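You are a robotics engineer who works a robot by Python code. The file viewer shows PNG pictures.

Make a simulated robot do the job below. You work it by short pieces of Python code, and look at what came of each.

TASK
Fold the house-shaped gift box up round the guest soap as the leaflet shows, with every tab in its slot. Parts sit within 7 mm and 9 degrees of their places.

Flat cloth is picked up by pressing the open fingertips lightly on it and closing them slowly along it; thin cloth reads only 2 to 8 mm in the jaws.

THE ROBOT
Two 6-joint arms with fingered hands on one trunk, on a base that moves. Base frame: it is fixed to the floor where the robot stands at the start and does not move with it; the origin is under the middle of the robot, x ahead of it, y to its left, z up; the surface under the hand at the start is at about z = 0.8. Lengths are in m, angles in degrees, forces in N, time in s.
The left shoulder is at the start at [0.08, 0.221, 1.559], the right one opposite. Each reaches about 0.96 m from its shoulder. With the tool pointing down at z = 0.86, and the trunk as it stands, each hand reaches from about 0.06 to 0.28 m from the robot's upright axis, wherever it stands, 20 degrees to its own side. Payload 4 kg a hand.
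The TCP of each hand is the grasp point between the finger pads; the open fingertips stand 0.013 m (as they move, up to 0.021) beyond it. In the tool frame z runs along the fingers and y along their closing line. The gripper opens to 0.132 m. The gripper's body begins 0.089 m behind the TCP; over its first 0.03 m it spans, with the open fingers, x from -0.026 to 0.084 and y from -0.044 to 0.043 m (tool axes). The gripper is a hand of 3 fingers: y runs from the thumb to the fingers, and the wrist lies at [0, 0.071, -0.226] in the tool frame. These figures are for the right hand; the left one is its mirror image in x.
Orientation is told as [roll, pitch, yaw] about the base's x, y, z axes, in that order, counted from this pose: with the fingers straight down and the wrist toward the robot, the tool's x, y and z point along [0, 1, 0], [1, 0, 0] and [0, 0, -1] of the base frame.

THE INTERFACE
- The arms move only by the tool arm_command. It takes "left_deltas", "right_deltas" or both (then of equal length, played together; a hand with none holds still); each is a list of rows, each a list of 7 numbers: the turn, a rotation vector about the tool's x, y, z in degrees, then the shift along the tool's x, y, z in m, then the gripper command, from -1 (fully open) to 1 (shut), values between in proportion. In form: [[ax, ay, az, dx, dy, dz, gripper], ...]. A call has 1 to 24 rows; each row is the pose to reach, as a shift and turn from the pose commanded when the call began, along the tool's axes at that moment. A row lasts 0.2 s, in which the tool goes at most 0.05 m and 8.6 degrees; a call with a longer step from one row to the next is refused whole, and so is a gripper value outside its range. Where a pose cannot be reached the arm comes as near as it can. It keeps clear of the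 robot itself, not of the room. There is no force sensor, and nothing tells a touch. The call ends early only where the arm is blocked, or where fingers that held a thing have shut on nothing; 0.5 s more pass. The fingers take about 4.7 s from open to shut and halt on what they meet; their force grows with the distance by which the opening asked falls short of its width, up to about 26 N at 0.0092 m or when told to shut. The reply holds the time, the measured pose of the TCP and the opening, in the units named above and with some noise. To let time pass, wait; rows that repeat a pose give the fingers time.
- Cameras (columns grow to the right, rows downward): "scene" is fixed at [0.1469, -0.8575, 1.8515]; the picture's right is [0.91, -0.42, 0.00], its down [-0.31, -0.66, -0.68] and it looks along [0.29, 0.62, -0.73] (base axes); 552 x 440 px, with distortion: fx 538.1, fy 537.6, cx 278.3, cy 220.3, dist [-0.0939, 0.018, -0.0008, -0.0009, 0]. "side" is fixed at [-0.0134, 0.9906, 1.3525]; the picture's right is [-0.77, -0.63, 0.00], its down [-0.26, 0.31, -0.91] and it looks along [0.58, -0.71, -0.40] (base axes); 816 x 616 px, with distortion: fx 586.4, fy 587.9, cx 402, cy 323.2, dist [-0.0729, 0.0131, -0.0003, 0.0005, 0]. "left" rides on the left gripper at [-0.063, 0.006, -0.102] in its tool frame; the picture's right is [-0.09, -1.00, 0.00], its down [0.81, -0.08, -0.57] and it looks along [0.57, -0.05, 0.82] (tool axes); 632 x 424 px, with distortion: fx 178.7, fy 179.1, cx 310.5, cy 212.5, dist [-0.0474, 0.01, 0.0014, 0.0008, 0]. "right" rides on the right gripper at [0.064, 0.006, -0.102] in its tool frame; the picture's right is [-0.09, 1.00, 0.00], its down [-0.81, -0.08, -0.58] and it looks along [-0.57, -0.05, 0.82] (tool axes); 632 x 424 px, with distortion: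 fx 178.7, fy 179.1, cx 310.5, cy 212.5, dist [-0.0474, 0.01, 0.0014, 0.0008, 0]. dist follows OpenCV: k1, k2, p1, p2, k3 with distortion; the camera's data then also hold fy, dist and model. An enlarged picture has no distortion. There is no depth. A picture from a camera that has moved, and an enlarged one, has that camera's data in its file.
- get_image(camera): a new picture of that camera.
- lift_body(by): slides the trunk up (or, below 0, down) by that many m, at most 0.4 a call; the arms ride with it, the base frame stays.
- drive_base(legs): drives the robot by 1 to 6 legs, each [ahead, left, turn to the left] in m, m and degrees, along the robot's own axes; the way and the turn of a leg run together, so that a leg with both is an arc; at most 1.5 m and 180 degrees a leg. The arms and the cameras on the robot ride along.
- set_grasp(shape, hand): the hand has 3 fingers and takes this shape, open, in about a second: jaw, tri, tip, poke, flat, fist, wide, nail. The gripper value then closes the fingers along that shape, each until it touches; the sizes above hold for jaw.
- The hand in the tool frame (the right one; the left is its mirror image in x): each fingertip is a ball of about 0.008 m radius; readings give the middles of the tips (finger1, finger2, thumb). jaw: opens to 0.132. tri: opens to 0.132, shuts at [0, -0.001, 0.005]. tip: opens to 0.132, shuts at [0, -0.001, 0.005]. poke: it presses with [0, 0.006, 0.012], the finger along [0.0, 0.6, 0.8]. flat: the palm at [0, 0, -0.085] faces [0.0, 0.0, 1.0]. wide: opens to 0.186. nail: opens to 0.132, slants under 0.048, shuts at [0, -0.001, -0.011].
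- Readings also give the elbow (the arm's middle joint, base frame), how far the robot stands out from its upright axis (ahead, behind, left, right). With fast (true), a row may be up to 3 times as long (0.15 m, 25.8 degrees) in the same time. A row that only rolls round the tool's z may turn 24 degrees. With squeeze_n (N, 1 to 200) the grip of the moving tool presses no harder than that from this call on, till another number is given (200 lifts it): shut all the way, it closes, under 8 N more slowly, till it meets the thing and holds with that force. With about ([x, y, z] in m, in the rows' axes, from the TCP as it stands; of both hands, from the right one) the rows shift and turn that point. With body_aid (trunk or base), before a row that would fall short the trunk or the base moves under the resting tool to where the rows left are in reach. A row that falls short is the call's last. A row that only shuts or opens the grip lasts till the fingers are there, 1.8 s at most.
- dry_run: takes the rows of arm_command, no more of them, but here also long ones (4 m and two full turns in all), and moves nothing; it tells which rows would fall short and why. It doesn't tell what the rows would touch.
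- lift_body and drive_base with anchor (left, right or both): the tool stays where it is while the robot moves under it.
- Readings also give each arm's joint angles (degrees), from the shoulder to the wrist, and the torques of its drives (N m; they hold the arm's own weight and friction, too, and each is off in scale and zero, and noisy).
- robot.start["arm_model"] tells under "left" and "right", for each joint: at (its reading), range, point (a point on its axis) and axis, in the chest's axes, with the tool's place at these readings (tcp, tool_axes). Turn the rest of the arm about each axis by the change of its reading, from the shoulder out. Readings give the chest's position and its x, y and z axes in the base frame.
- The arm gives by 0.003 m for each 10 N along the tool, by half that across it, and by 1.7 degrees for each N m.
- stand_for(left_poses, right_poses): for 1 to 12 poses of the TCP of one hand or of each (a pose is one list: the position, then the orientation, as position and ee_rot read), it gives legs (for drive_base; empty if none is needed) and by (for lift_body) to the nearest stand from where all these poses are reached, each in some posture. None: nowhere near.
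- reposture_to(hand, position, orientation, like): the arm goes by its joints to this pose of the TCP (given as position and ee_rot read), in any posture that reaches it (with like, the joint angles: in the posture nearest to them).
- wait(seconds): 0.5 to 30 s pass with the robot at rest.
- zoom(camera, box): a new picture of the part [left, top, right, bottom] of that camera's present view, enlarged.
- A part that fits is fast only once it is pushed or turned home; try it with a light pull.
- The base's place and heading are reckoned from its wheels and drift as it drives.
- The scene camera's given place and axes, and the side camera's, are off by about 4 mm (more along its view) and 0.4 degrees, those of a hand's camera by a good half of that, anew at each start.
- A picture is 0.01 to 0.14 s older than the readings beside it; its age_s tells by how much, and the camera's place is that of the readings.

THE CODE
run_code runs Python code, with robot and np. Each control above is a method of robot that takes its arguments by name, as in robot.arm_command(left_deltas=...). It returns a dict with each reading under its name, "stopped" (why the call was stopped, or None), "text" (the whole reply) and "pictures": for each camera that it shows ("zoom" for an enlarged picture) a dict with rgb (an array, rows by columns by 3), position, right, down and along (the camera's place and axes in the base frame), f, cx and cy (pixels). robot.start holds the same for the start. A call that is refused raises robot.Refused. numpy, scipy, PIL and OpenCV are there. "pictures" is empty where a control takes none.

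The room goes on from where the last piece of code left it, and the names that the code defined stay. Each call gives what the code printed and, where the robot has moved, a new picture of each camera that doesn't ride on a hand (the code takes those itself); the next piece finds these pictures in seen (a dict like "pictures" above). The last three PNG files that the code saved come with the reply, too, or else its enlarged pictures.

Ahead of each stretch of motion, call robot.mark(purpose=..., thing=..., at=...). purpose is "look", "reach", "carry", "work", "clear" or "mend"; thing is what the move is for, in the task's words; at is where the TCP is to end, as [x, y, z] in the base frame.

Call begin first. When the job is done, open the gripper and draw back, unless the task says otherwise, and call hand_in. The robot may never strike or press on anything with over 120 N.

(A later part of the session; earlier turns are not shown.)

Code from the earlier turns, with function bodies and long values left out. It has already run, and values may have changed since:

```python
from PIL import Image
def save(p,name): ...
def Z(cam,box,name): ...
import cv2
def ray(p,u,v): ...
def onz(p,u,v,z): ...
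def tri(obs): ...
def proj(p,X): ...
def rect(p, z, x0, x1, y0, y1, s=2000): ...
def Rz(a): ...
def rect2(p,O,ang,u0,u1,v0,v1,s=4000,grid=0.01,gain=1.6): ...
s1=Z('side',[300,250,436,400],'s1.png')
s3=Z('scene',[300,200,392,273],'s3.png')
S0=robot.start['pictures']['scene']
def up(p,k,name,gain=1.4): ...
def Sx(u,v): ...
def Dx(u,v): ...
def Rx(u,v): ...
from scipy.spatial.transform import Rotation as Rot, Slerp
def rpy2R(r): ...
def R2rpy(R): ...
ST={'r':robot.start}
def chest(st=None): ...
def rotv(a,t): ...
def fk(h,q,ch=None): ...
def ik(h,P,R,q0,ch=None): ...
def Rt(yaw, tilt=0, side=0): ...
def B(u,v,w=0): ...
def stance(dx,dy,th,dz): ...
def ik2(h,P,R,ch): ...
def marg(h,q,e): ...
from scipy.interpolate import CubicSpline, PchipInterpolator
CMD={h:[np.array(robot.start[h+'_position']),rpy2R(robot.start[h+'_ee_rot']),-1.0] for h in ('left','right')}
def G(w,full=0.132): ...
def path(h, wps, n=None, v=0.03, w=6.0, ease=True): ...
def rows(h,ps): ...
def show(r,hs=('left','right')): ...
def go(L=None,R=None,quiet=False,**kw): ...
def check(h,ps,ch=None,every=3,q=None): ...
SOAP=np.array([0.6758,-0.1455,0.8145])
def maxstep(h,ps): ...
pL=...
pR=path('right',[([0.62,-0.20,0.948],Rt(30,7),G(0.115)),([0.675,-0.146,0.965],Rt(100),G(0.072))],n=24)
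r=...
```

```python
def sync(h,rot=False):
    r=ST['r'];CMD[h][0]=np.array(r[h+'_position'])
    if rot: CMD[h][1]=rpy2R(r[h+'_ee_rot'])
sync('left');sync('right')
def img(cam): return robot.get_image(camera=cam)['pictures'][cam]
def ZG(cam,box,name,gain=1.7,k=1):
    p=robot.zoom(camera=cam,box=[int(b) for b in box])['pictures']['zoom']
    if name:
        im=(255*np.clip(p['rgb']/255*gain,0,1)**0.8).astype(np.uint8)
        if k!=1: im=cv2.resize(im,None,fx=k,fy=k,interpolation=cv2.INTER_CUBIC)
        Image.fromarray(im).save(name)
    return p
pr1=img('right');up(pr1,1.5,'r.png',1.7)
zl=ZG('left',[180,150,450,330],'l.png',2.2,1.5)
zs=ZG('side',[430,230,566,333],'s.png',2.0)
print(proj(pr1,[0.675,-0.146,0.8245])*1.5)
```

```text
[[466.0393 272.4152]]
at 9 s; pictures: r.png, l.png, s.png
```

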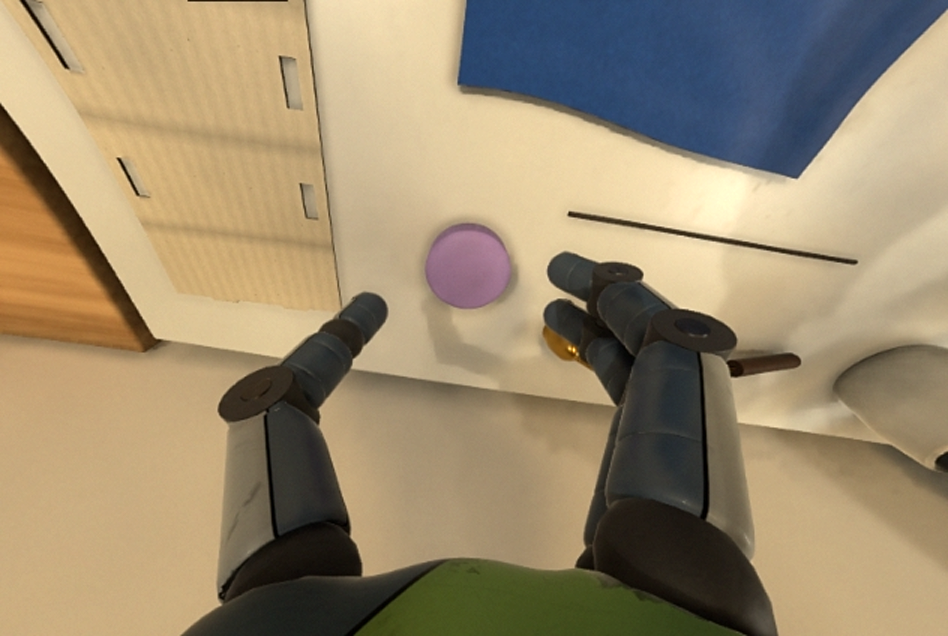

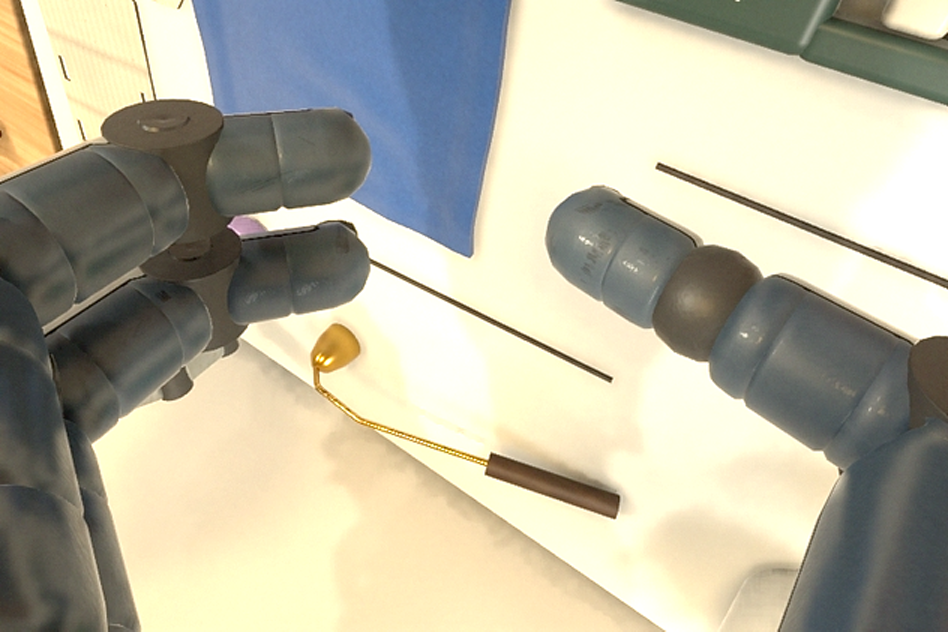

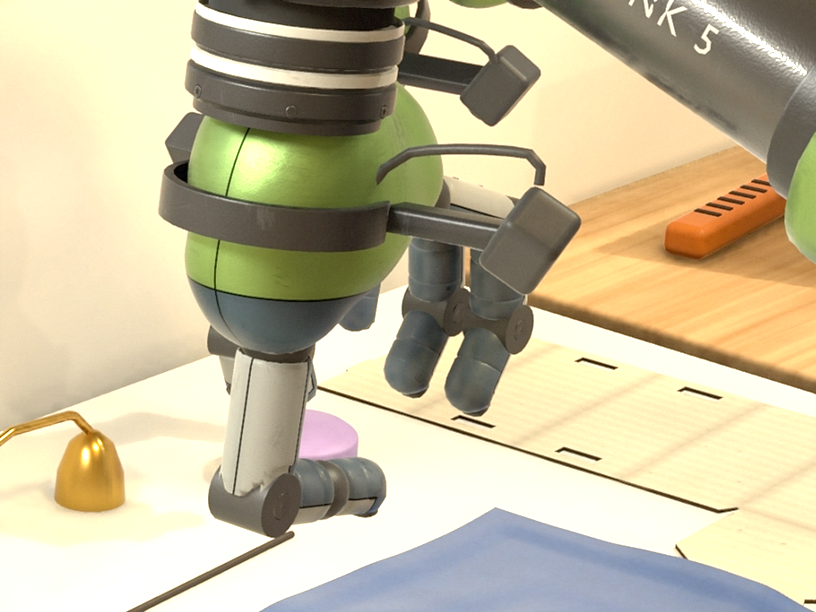

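```python
def crop(p,b,k,gain=2.0):
    im=p['rgb'][b[1]:b[3],b[0]:b[2]];im=(255*np.clip(im/255*gain,0,1)**0.8).astype(np.uint8)
    return cv2.resize(im,None,fx=k,fy=k,interpolation=cv2.INTER_CUBIC)
a=np.hstack([crop(s1,[450,390,560,500],4),crop(s1,[165,290,275,400],4),crop(s3,[30,285,140,395],4)])
b=np.hstack([crop(zs,[290,430,400,540],4),crop(zs,[380,320,490,430],4),crop(s3,[380,170,490,280],4)])
Image.fromarray(np.vstack([a,b])).save('n.png')
def rectplane(p,Oo,ex,ey,a0,a1,b0,b1,s=6000,grid=0.01,gain=2.0):
    As=np.arange(a0,a1,1/s);Bs=np.arange(b0,b1,1/s)   # image right=ex, image down=ey
    A,Bb=np.meshgrid(As,Bs);P=Oo+A.ravel()[:,None]*ex+Bb.ravel()[:,None]*ey
    uv=proj(p,P).astype(np.float32)
    im=cv2.remap(p['rgb'],uv[:,0].reshape(A.shape),uv[:,1].reshape(A.shape),cv2.INTER_CUBIC)
    im=(255*np.clip(im/255*gain,0,1)**0.8).astype(np.uint8).copy()
    for u in np.arange(np.ceil(a0/grid),a1/grid)*grid:
        x=int(round((u-a0)*s));cv2.putText(im,str(int(round(u*1000))),(x-10,12),0,0.4,(255,0,0),1)
        for v in np.arange(np.ceil(b0/grid),b1/grid)*grid:
            cv2.circle(im,(x,int(round((v-b0)*s))),1,(255,0,0),-1)
    for v in np.arange(np.ceil(b0/grid),b1/grid)*grid:
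        cv2.putText(im,str(int(round(v*1000))),(0,int(round((v-b0)*s))+4),0,0.4,(255,0,0),1)
    return im
PL=np.array(ST['r']['left_position']);RL=rpy2R(ST['r']['left_ee_rot'])
zl2=ZG('left',[130,130,520,424],None)
Image.fromarray(np.vstack([rectplane(zl2,PL,RL[:,1],RL[:,2],-0.09,0.09,-0.085,0.015,s=5500),rectplane(zl2,PL-0.012*RL[:,0],RL[:,1],RL[:,2],-0.09,0.09,-0.085,0.015,s=5500)])).save('prof.png')
zsl=ZG('scene',[190,110,282,183],'sl.png',2.0,1.5)
```

```text
at 9 s; pictures: n.png, prof.png, sl.png
```

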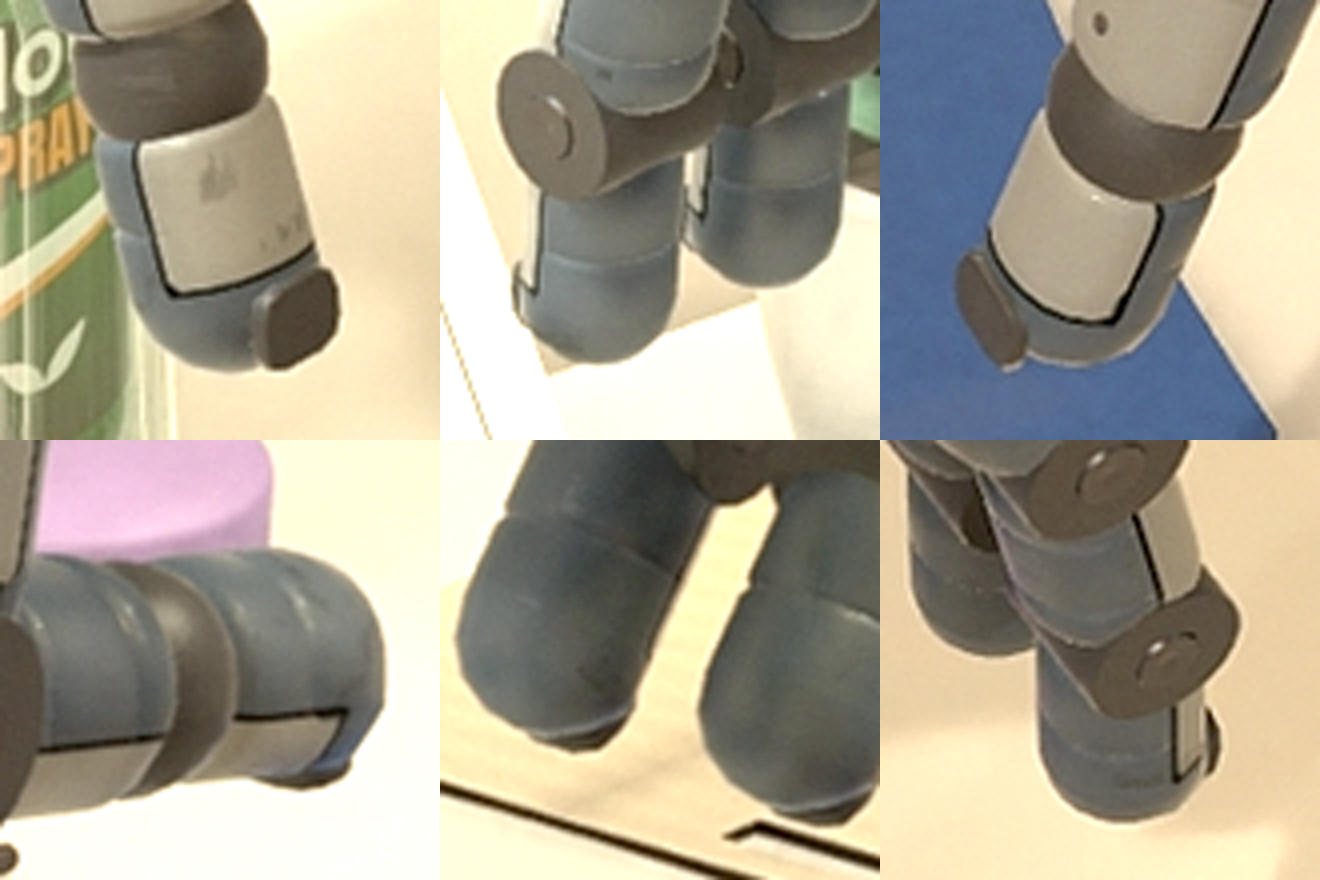

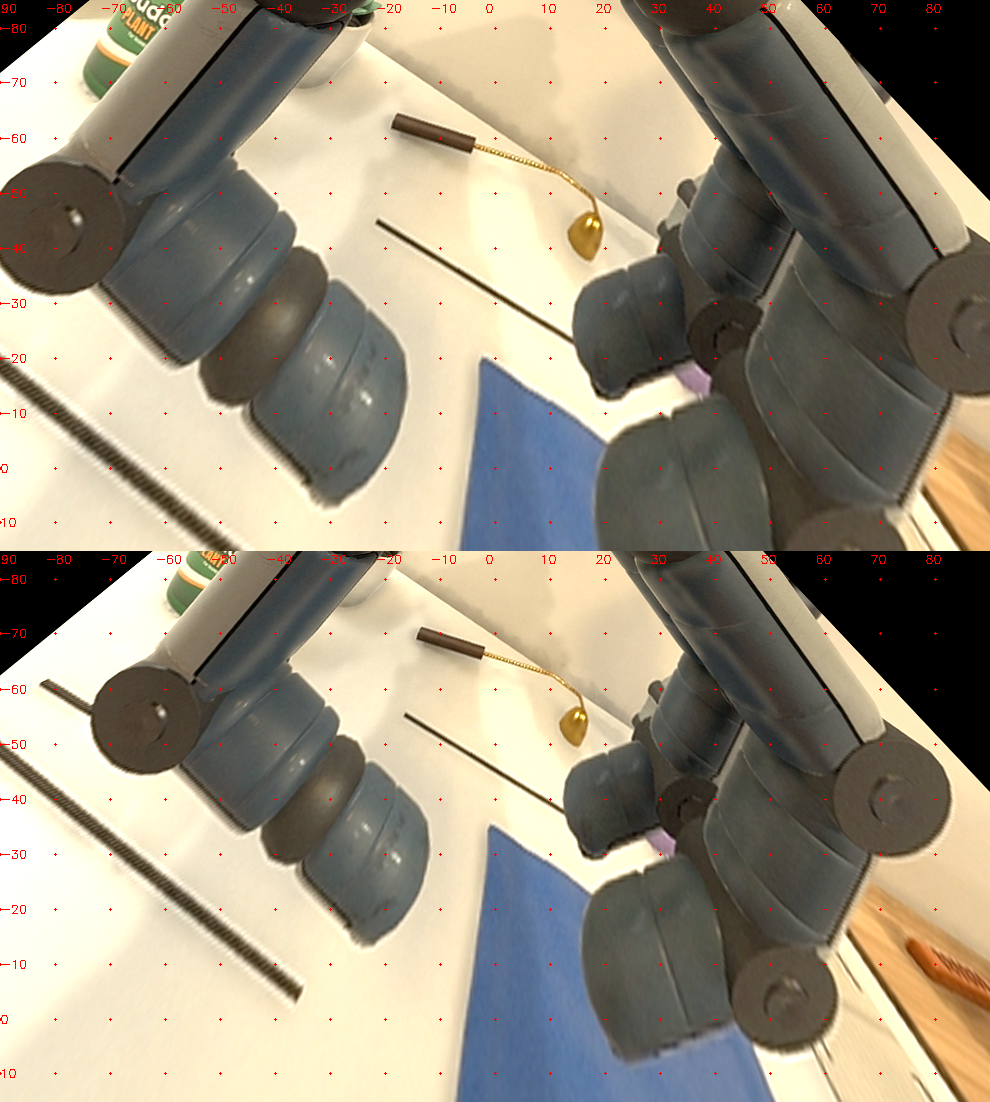

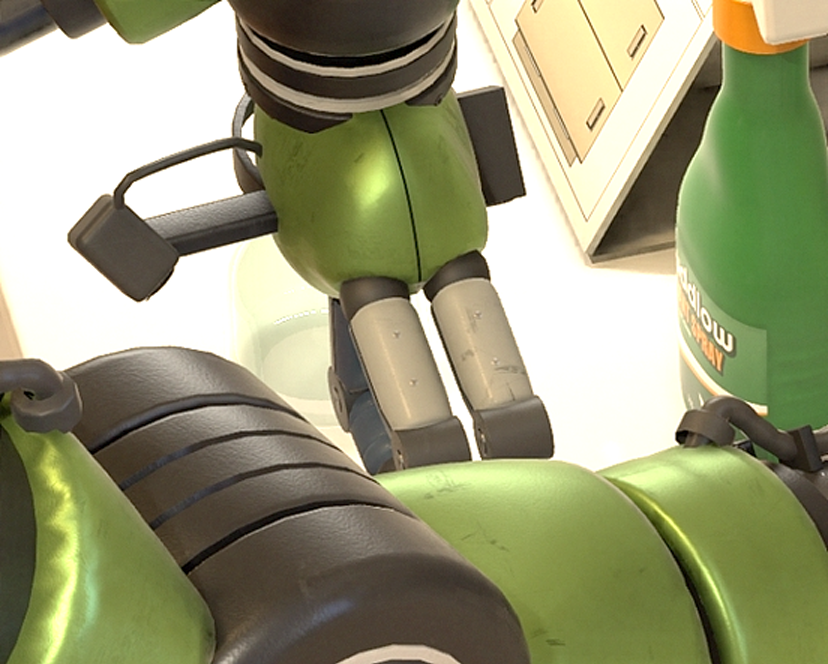

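```python
robot.mark(purpose='reach',thing='guest soap',at=[0.674,-0.1465,0.8205])
p=path('right',[([0.674,-0.1465,0.8205],None,G(0.064))],n=6)
p+=[(p[-1][0],p[-1][1],G(0.040))]*2
r=go(R=p,squeeze_n=10)
pr2=img('right');up(pr2,1.5,'r.png',1.7)
```

```text
right [0.6735, -0.1461, 0.8187] [-0.1, 0.0, 99.8] w 0.0445 err mm [-0.5  0.4 -1.8] deg 0.22 
   q [-13.9, 50.5, 0.0, 10.8, -42.7, -70.7, -67.7] tq [0.14, 20.11, -1.12, 6.91, -0.59, -0.38, 0.06] 
   tips [[0.0119, 0.0291, 0.0052], [-0.0117, 0.0319, 0.0046], [-0.0003, -0.0285, 0.0032]]
t 11.2 stopped None chest [0.0043, 0.0002, 1.4525]
at 11 s; pictures: scene, side, r.png
```

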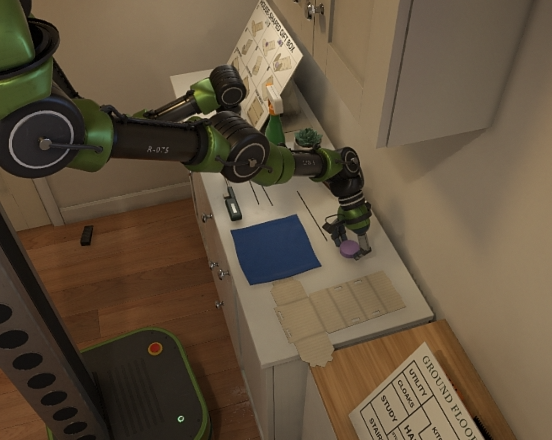

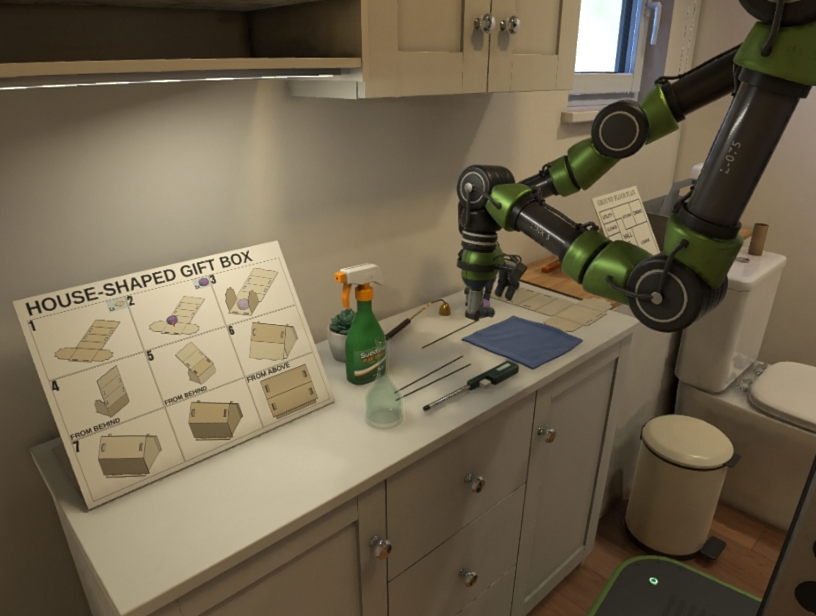

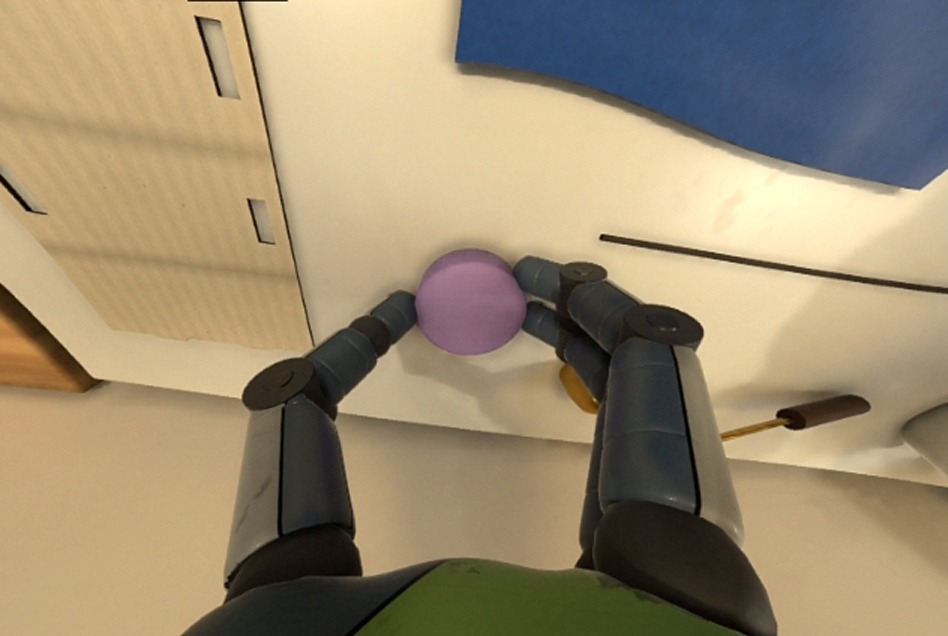

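```python
FC=B(47.5,0,0);print(FC)
robot.mark(purpose='carry',thing='guest soap',at=[float(FC[0]),float(FC[1]),0.821])
p=path('right',[([0.668,-0.146,0.845],None,None),([0.60,-0.138,0.865],Rt(104),None),([0.485,-0.118,0.862],Rt(110),None)],v=0.025)
check('right',p)
r=go(R=p)
if not r['stopped']:
    r=robot.drive_base(legs=[[0,-0.165,0]]);ST['r']=r;print(r['text'])
pr3=img('right');up(pr3,1.5,'r.png',1.7)
```

```text
[ 0.4769 -0.2714  0.806 ]
right 0 [ 0.673 -0.146  0.827] [-14.  50.   0.  12. -42. -72. -69.] err 0.1 wrist [ 0.66 -0.08  1.05] elbow [ 0.38 -0.15  1.24]
right 3 [ 0.629 -0.142  0.862] [-16.  29.   0.  58. -40. -90. -86.] err 0.0 wrist [ 0.61 -0.07  1.09] elbow [ 0.29 -0.16  1.14]
right 6 [ 0.555 -0.131  0.865] [-19.  16.   0.  79. -40. -95. -91.] err 0.0 wrist [ 0.53 -0.06  1.09] elbow [ 0.21 -0.18  1.1 ]
right 9 [ 0.491 -0.119  0.862] [-24.   6.   0.  91. -40. -98. -92.] err 0.0 wrist [ 0.47 -0.05  1.09] elbow [ 0.15 -0.19  1.08]
right 10 [ 0.485 -0.118  0.862] [-24.   6.   0.  92. -40. -98. -92.] err 0.0 wrist [ 0.46 -0.05  1.09] elbow [ 0.15 -0.19  1.08]
right [0.6731, -0.1468, 0.8266] [-0.1, 0.0, 99.8] w 0.0446 err mm [188.1 -28.8 -35.4] deg 10.2 
   q [-13.9, 56.0, 0.0, 0.5, -44.0, -67.2, -64.1] tq [0.47, 21.23, -0.78, 6.28, -0.67, -0.25, 0.13] 
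   tips [[0.0119, 0.0291, 0.0052], [-0.0119, 0.0305, 0.0048], [-0.0003, -0.0285, 0.0032]]
t 12.3 stopped None chest [0.0043, 0.0002, 1.4529]
time_s: 14.5
left_position: [0.4884, -0.0614, 0.9351]
left_ee_rot: [0.2, -32.2, -94.0]
left_gripper_width: 0.0301
left_shape: nail
left_fingertips: [[-0.0126, 0.0239, -0.0103], [0.0118, 0.0249, -0.0099], [0.0, -0.0244, -0.0122]]
left_joint angles: [-8.5, 6.1, 0.0, 103.8, -8.3, -110.1, -88.4]
left_joint torques: [1.0, 8.02, -1.38, 5.53, 0.0, -0.03, 0.17]
left_elbow: [0.1583, 0.0474, 1.0843]
right_position: [0.6744, -0.3086, 0.8289]
right_ee_rot: [-0.1, 0.0, 99.9]
right_gripper_width: 0.0394
right_shape: jaw
right_fingertips: [[0.0121, 0.0275, 0.0054], [-0.0119, 0.0282, 0.0057], [-0.0004, -0.0276, 0.0035]]
right_joint angles: [-13.9, 56.2, 0.0, 0.3, -44.0, -67.1, -64.1]
right_joint torques: [0.25, 19.16, -0.98, 5.81, -0.42, -0.25, 0.11]
right_elbow: [0.4045, -0.3019, 1.2748]
trunk travel left (down, up): [-0.706, 0.134]
robot x, y, heading: [0.0011, -0.1652, -0.1]
stands out: [0.725, 0.29, 0.304, 0.306]
chest position: [0.0048, -0.1613, 1.4537]
chest axes: [[1.0, 0.0019, -0.0027], [-0.0019, 1.0, -0.0008], [0.0027, 0.0009, 1.0]]
at 15 s; pictures: scene, side, r.png
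```

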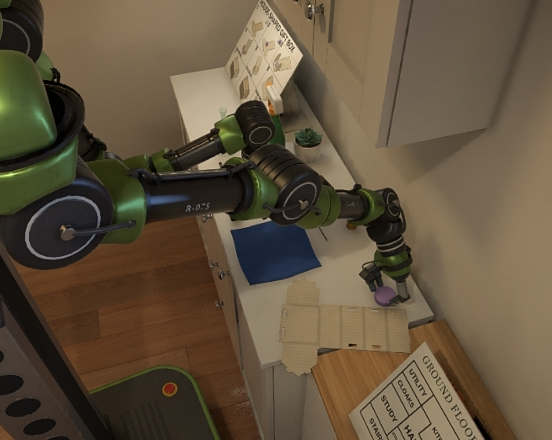

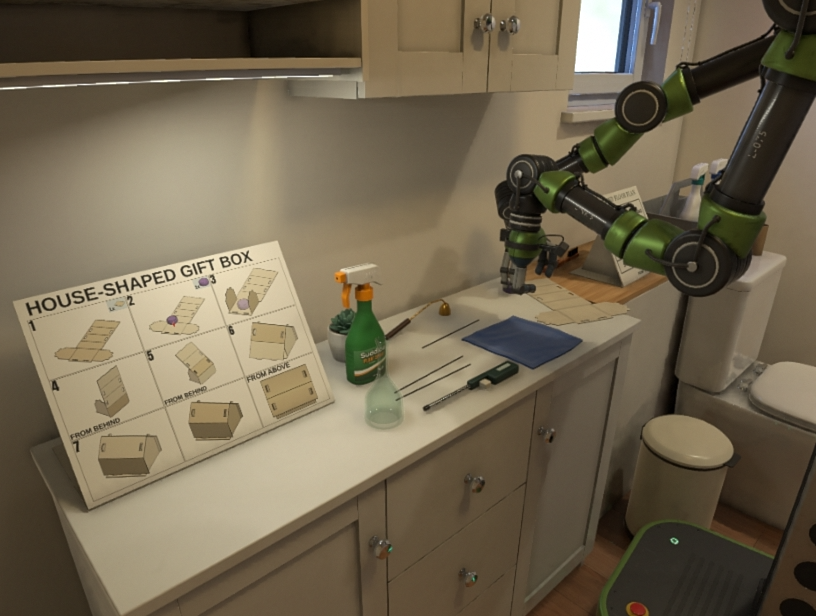

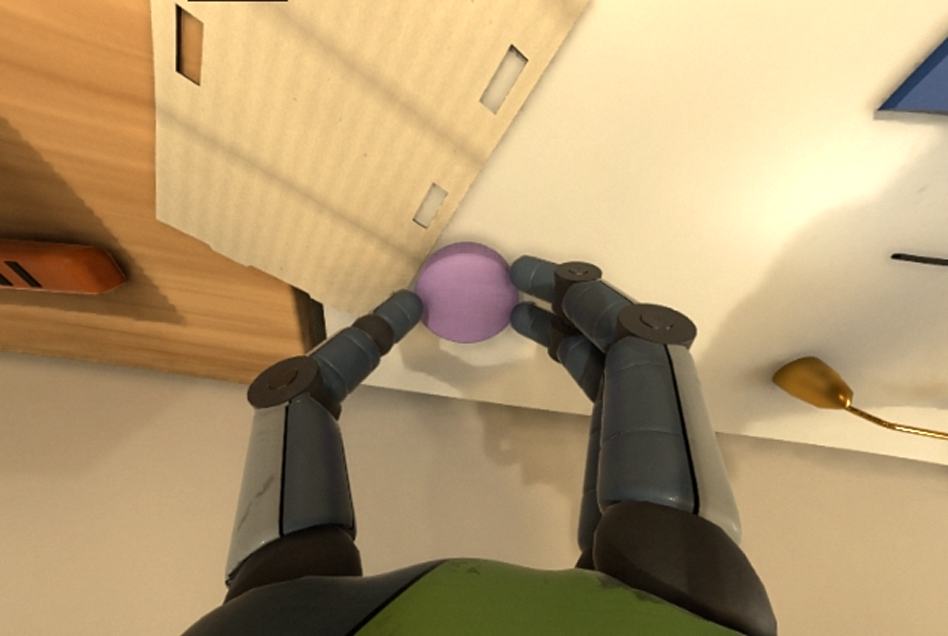

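```python
z1=ZG('scene',[350,250,442,323],'a.png',1.5,1.5)
z2=ZG('scene',[255,250,425,385],'b.png',1.5,1.7)
z3=ZG('right',[230,140,400,254],'c.png',1.5,1.3)
d=robot.dry_run(right_deltas=[[0,0,0,0.01,0,-0.01,0.4],[0,0,0,0.03,0,-0.03,0.4]]);print(d['text']);print(d.keys())
```

```text
right hand would fall short: row 1, 2 (row 1: joint 3 at its end (1 is at the shoulder); short by 0.015 m and 0.0 degrees; another posture of the arm reaches the last pose; with body_aid the robot looks for a place from which the rows are in reach)
right fingertips at the last pose, as now bent (base frame): [[0.628, -0.288, 0.854], [0.652, -0.284, 0.854], [0.65, -0.342, 0.855]]
dict_keys(['stopped', 'text', 'right hand would fall short', 'right fingertips at the last pose, as now bent (base frame)', 'pictures'])
at 15 s; pictures: scene, side, a.png, b.png, c.png
```

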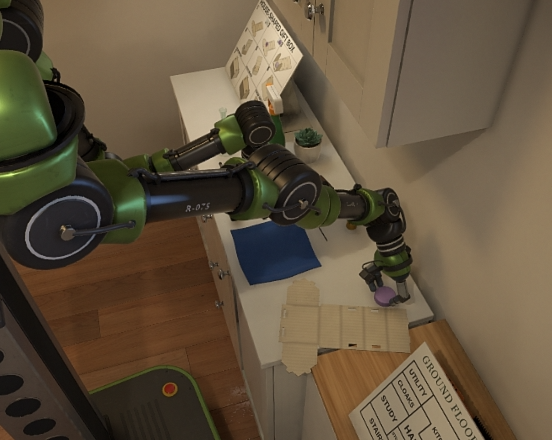

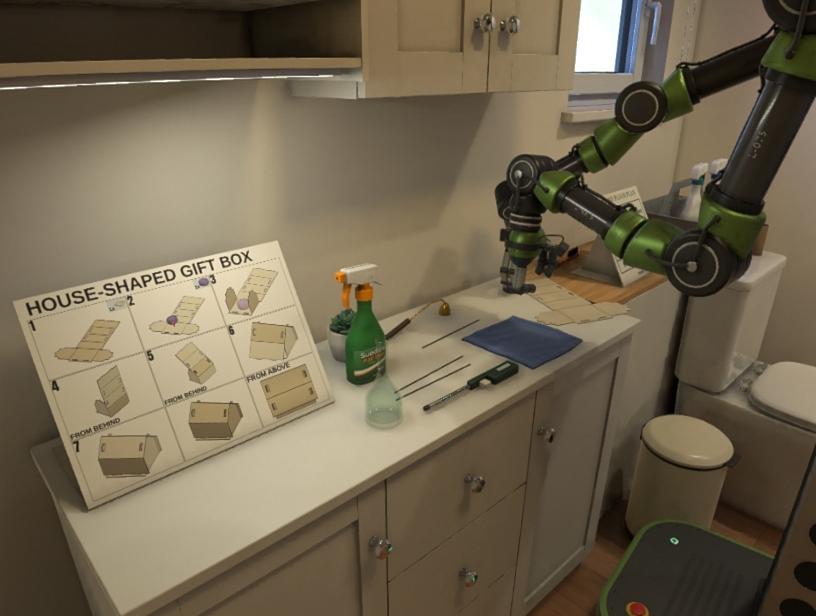

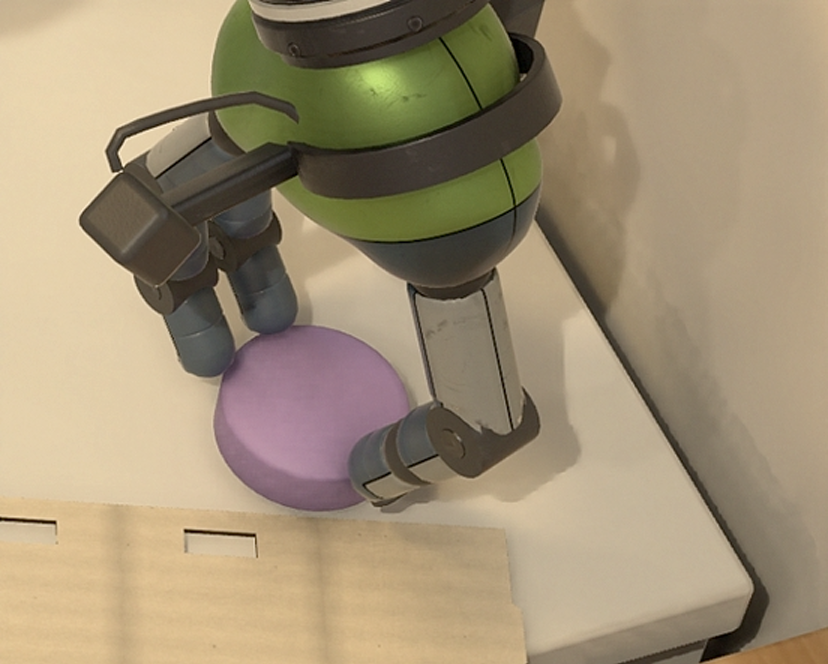

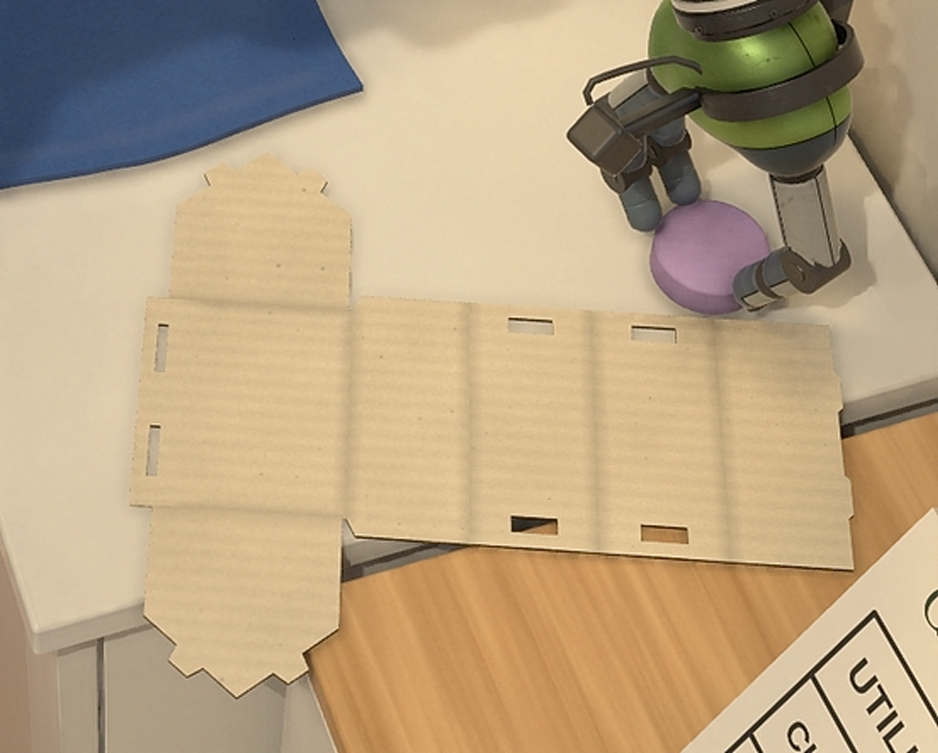

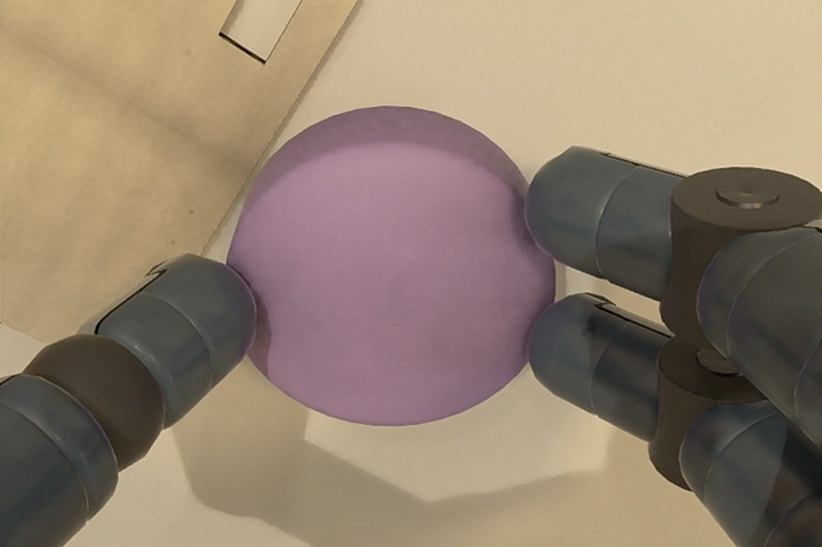

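```python
def fitblank(obs,z=0.806):
    W=np.array([onz(p,u,v,z)[:2] for p,u,v,_ in obs]);M=np.array([m for *_,m in obs])/1000
    Wc,Mc=W-W.mean(0),M-M.mean(0)
    a=np.arctan2((Mc[:,0]*Wc[:,1]-Mc[:,1]*Wc[:,0]).sum(),(Mc*Wc).sum());R=Rz(np.degrees(a))[:2,:2]
    o=W.mean(0)-R@M.mean(0);return np.r_[o,z],np.degrees(a),((M@R.T+o-W)*1000).round(1)
k=1.7
O,ang,res=fitblank([(z2,147/k,297/k,(0,50)),(z2,130/k,505/k,(0,-50)),(z2,830/k,325/k,(289,57.6)),(z2,853/k,569/k,(289,-57.6)),(z2,237/k,696/k,(47.5,-130.5)),(z2,355/k,535/k,(91,-57.6))])
print(O,ang,res.T);FC=B(47.5,0,0);print('FC',FC)
# same features by the hand camera
print('hand cam end R',onz(pr3,157/1.5,218/1.5,0.806),B(289,-57.6))
print('hand cam slot',onz(pr3,504/1.5,79/1.5,0.806),B(162.8,47.7),onz(pr3,431/1.5,205/1.5,0.806),B(214.7,47.7))
r=ST['r'];PR=np.array(r['right_position']);RR=rpy2R(r['right_ee_rot'])
for uv in [(393,143),(393,426),(232,290),(554,290)]: print(RR.T@(onz(z3,uv[0]/1.3,uv[1]/1.3,0.823)-PR))
print('bottom',RR.T@(onz(z3,393/1.3,106/1.3,0.8055)-PR))
cp,cR=chest()
for dz in (0.04,):
    ch=(cp+[0,0,dz],cR);qa=np.array(r['right_joint angles'])
    for tgt,Rg in (([0.62,-0.30,0.875],Rt(100)),([0.56,-0.295,0.88],Rt(95)),([FC[0],FC[1],0.88],Rt(90))):
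        qb,e=ik('right',np.array(tgt),Rg,[-20,10,0,80,-40,-95,-90],ch);print(qb.round(1),e)
        print([fk('right',qa+(qb-qa)*t,ch)[0].round(3).tolist() for t in np.linspace(0,1,7)])
```

```text
[ 0.43   -0.2604  0.806 ] -29.276117969477347 [[ 0.1  0.2 -0.6  0.4  0.  -0.1]
 [-0.1  0.6  0.2 -0.2 -0.3 -0.2]]
FC [ 0.4714 -0.2837  0.806 ]
hand cam end R [ 0.6516 -0.4558  0.806 ] [ 0.6539 -0.452   0.806 ]
hand cam slot [ 0.5927 -0.3018  0.806 ] [ 0.5953 -0.2984  0.806 ] [ 0.638  -0.3272  0.806 ] [ 0.6406 -0.3238  0.806 ]
[0.0218 0.0022 0.0059]
[-0.0269 -0.0022  0.0059]
[ 0.0015 -0.0235  0.0059]
[-0.003   0.0239  0.0059]
bottom [0.0208 0.0022 0.0234]
[-16.   29.1   0.   53.  -39.7 -87.9 -80.3] 2.813301238834318e-13
[[0.673, -0.307, 0.871], [0.673, -0.306, 0.866], [0.67, -0.304, 0.864], [0.663, -0.303, 0.863], [0.652, -0.301, 0.865], [0.638, -0.301, 0.869], [0.62, -0.3, 0.875]]
[-18.4  19.1   0.   69.4 -39.  -97.5 -78.7] 1.6701858479782161e-13
[[0.673, -0.307, 0.871], [0.67, -0.304, 0.863], [0.66, -0.301, 0.859], [0.643, -0.298, 0.858], [0.621, -0.296, 0.861], [0.593, -0.295, 0.869], [0.56, -0.295, 0.88]]
[ -23.4    7.     0.    85.9  -38.  -107.1  -73.4] 2.873221141864979e-12
[[0.673, -0.307, 0.871], [0.662, -0.299, 0.856], [0.641, -0.291, 0.847], [0.61, -0.286, 0.845], [0.571, -0.282, 0.85], [0.524, -0.281, 0.861], [0.471, -0.284, 0.88]]
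at 15 s; pictures: none, as the robot has not moved
```

```python
class Short(Exception): pass
def go(L=None,R=None,quiet=False,tol=0.012,**kw):
    n=len(L or R);k=int(np.ceil(n/24));m=int(np.ceil(n/k))
    hs=[h for h,x in (('left',L),('right',R)) if x]
    for i in range(0,n,m):
        a={}
        if L:a['left_deltas']=rows('left',L[i:i+m])
        if R:a['right_deltas']=rows('right',R[i:i+m])
        r=robot.arm_command(**a,**kw);ST['r']=r
        if L:CMD['left']=list(L[i:i+m][-1])
        if R:CMD['right']=list(R[i:i+m][-1])
        extra=[l for l in r['text'].split('\n') if l.split(':')[0] not in robot.start]
        bad=r['stopped'] or 'short' in r['text'] or any(np.linalg.norm(np.array(r[h+'_position'])-CMD[h][0])>tol for h in hs)
        if extra: print('NOTE',extra)
        if bad:
            show(r,hs);raise Short(str(r['stopped']))
    if not quiet: show(r,hs)
    return r
def hold(h,g=None,n=1): return [(CMD[h][0].copy(),CMD[h][1].copy(),CMD[h][2] if g is None else g)]*n
sync('left');sync('right');CMD['right'][1]=Rt(100)
robot.mark(purpose='mend',thing='guest soap',at=[0.674,-0.309,0.822])
go(R=hold('right',G(0.055)))
r=robot.lift_body(by=-0.007);ST['r']=r;sync('left');sync('right');show(r)
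pr4=ZG('right',[230,140,400,254],'c.png',1.5,1.3)
```

```text
NOTE ["right joints allow a turn about the tool's z of: [0.0, 0.0]"]
right [0.6762, -0.3083, 0.8288] [-0.1, -0.1, 99.9] w 0.0545 err mm [ 1.8  0.3 -0.1] deg 0.17 
   q [-13.8, 55.9, 0.0, 0.9, -43.9, -67.4, -64.4] tq [0.24, 20.73, -1.06, 6.27, -0.43, -0.35, -0.1] 
   tips [[0.0119, 0.0355, 0.0053], [-0.0122, 0.0348, 0.0055], [0.0005, -0.0357, 0.0039]]
t 16.9 stopped None chest [0.005, -0.1624, 1.4523]
left [0.4871, -0.0631, 0.9281] [0.2, -32.2, -94.0] w 0.0301 err mm [0. 0. 0.] deg 0.28 
   q [-8.5, 6.1, 0.0, 103.8, -8.3, -110.1, -88.3] tq [-0.23, 7.51, -1.29, 5.96, -0.05, 0.02, 0.05] 
   tips [[-0.0126, 0.0239, -0.0103], [0.0118, 0.0249, -0.0099], [0.0, -0.0244, -0.0122]]
right [0.6776, -0.3092, 0.8207] [-0.1, -0.1, 99.9] w 0.0545 err mm [0. 0. 0.] deg 0.17 
   q [-13.8, 55.8, 0.0, 1.2, -43.9, -67.5, -64.5] tq [-0.34, 20.3, -1.27, 6.71, -0.47, -0.4, 0.08] 
   tips [[0.0119, 0.0355, 0.0053], [-0.0122, 0.0348, 0.0055], [0.0005, -0.0357, 0.0039]]
t 17.6 stopped None chest [0.0057, -0.1633, 1.4476]
at 18 s; pictures: scene, side, c.png
```

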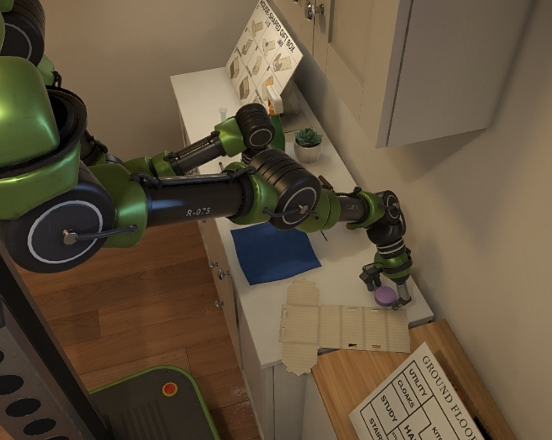

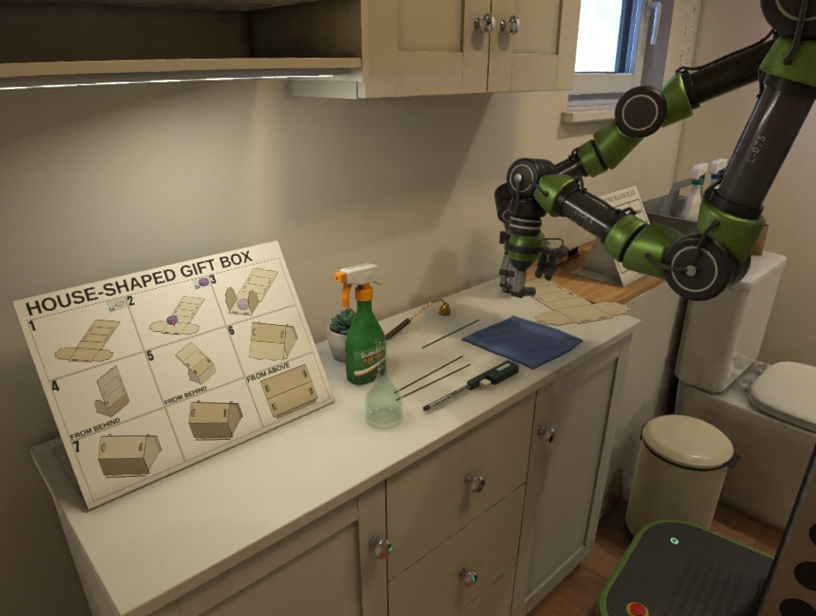

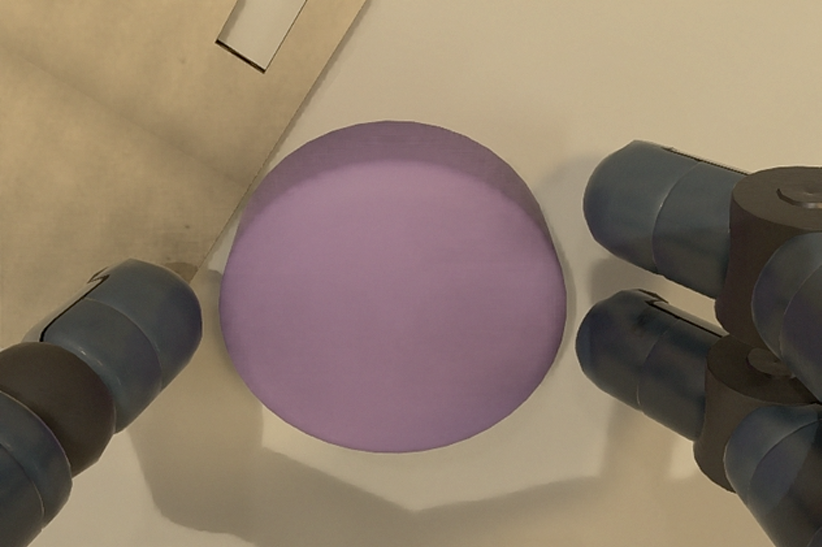

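```python
go(R=hold('right',1.0,2),squeeze_n=12)
w=ST['r']['right_gripper_width']
if 0.039<w<0.05:
    r=robot.lift_body(by=0.045);ST['r']=r;sync('left');sync('right');show(r)
pr4=ZG('right',[230,140,400,254],'c.png',1.5,1.3)
print([img('right')['position'] for i in range(4)])
```

```text
NOTE ["right joints allow a turn about the tool's z of: [0.0, 0.0]"]
right [0.6772, -0.3087, 0.8203] [-0.1, -0.1, 99.9] w 0.0429 err mm [-0.4  0.5 -0.4] deg 0.17 
   q [-13.8, 55.7, 0.0, 1.3, -43.8, -67.5, -64.6] tq [0.0, 21.11, -0.88, 5.94, -0.6, -0.33, 0.04] 
   tips [[0.0124, 0.0271, 0.0048], [-0.0108, 0.0307, 0.0043], [0.0, -0.0302, 0.0025]]
t 19.1 stopped None chest [0.0055, -0.1633, 1.4476]
left [0.4868, -0.0623, 0.9721] [0.1, -32.1, -94.0] w 0.0301 err mm [0. 0. 0.] deg 0.14 
   q [-8.5, 6.0, 0.0, 103.6, -8.3, -109.9, -88.3] tq [0.36, 7.89, -0.89, 6.18, -0.09, -0.07, 0.12] 
   tips [[-0.0126, 0.0239, -0.0103], [0.0118, 0.0249, -0.0099], [0.0, -0.0244, -0.0122]]
right [0.6756, -0.3086, 0.8653] [-0.1, -0.1, 99.9] w 0.0429 err mm [0. 0. 0.] deg 0.17 
   q [-13.8, 55.6, 0.0, 1.3, -43.9, -67.5, -64.5] tq [0.23, 21.5, -0.94, 6.3, -0.57, -0.23, 0.05] 
   tips [[0.0124, 0.0271, 0.0048], [-0.0108, 0.0307, 0.0043], [0.0, -0.0302, 0.0025]]
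t 20.2 stopped None chest [0.0041, -0.1625, 1.4922]
[array([ 0.611 , -0.313 ,  0.9674]), array([ 0.611 , -0.313 ,  0.9674]), array([ 0.611 , -0.313 ,  0.9674]), array([ 0.611 , -0.313 ,  0.9674])]
at 20 s; pictures: scene, side, c.png
```

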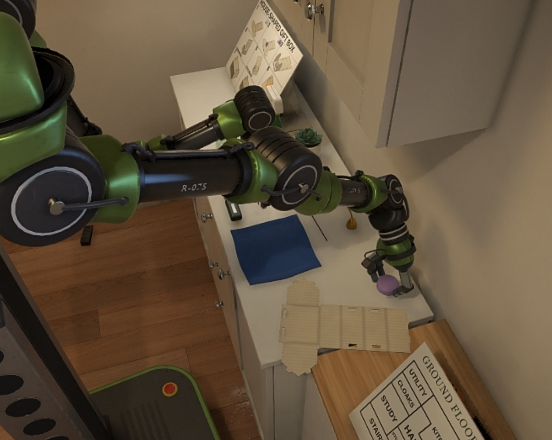

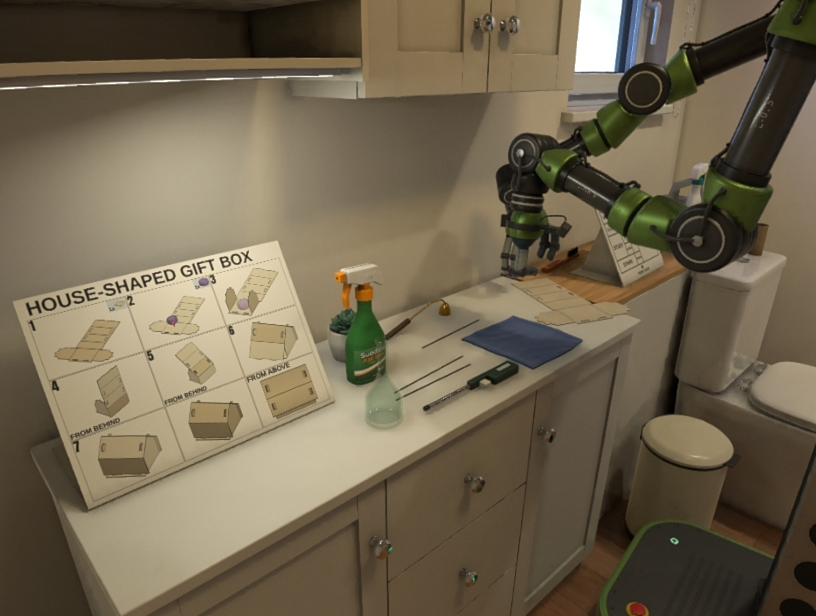

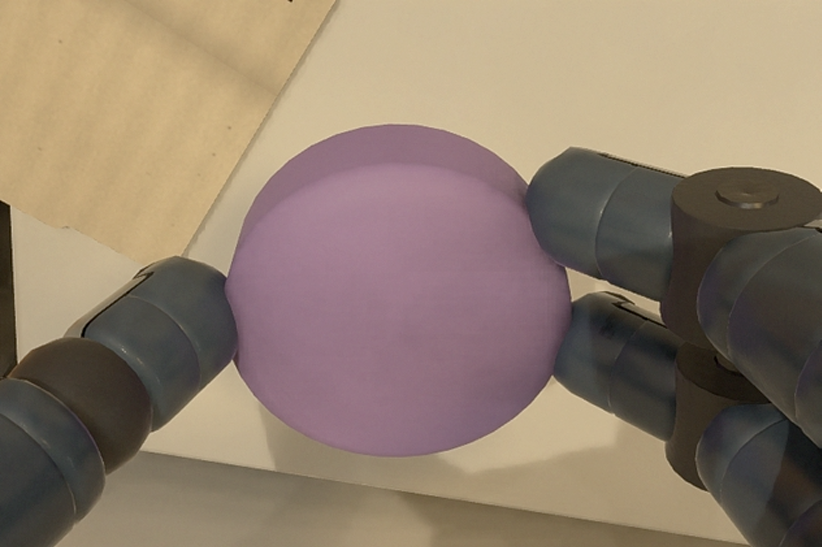

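```python
robot.mark(purpose='carry',thing='guest soap',at=[0.465,-0.2875,0.822])
tg=np.array([0.4652,-0.2875,0.875]);qb,e=ik('right',tg,Rt(90),[-20,10,0,80,-40,-95,-90]);print(qb,e)
r=robot.reposture_to(hand='right',position=tg.tolist(),orientation=[0,0,90],like=qb.tolist());ST['r']=r
CMD['right'][0]=tg;CMD['right'][1]=Rt(90);show(r)
pr5=img('right');up(pr5,1.5,'r.png',1.5)
z5=ZG('right',[150,50,480,300],'c.png',1.4,2)
```

```text
[ -23.2824    6.0252    0.       86.4591  -38.0339 -106.7824  -73.2694] 3.419387611299362e-12
left [0.4871, -0.0613, 0.9744] [0.2, -32.1, -94.0] w 0.0301 err mm [0.3 1.  2.3] deg 0.22 
   q [-8.5, 6.2, 0.0, 103.6, -8.3, -110.0, -88.4] tq [0.21, 7.15, -0.85, 5.84, -0.04, -0.04, 0.16] 
   tips [[-0.0126, 0.0239, -0.0103], [0.0118, 0.0249, -0.0099], [0.0, -0.0244, -0.0122]]
right [0.4649, -0.2873, 0.8761] [-0.1, 0.0, 90.1] w 0.0429 err mm [-0.3  0.2  1.1] deg 0.14 
   q [-23.5, 5.2, 0.0, 87.9, -38.2, -107.1, -73.4] tq [0.35, 9.24, -1.09, 7.32, -0.55, -0.16, 0.06] 
   tips [[0.0124, 0.0271, 0.0048], [-0.012, 0.0304, 0.0049], [0.0, -0.0302, 0.0025]]
t 24.0 stopped None chest [0.0036, -0.1622, 1.4904]
at 24 s; pictures: scene, side, r.png, c.png
```

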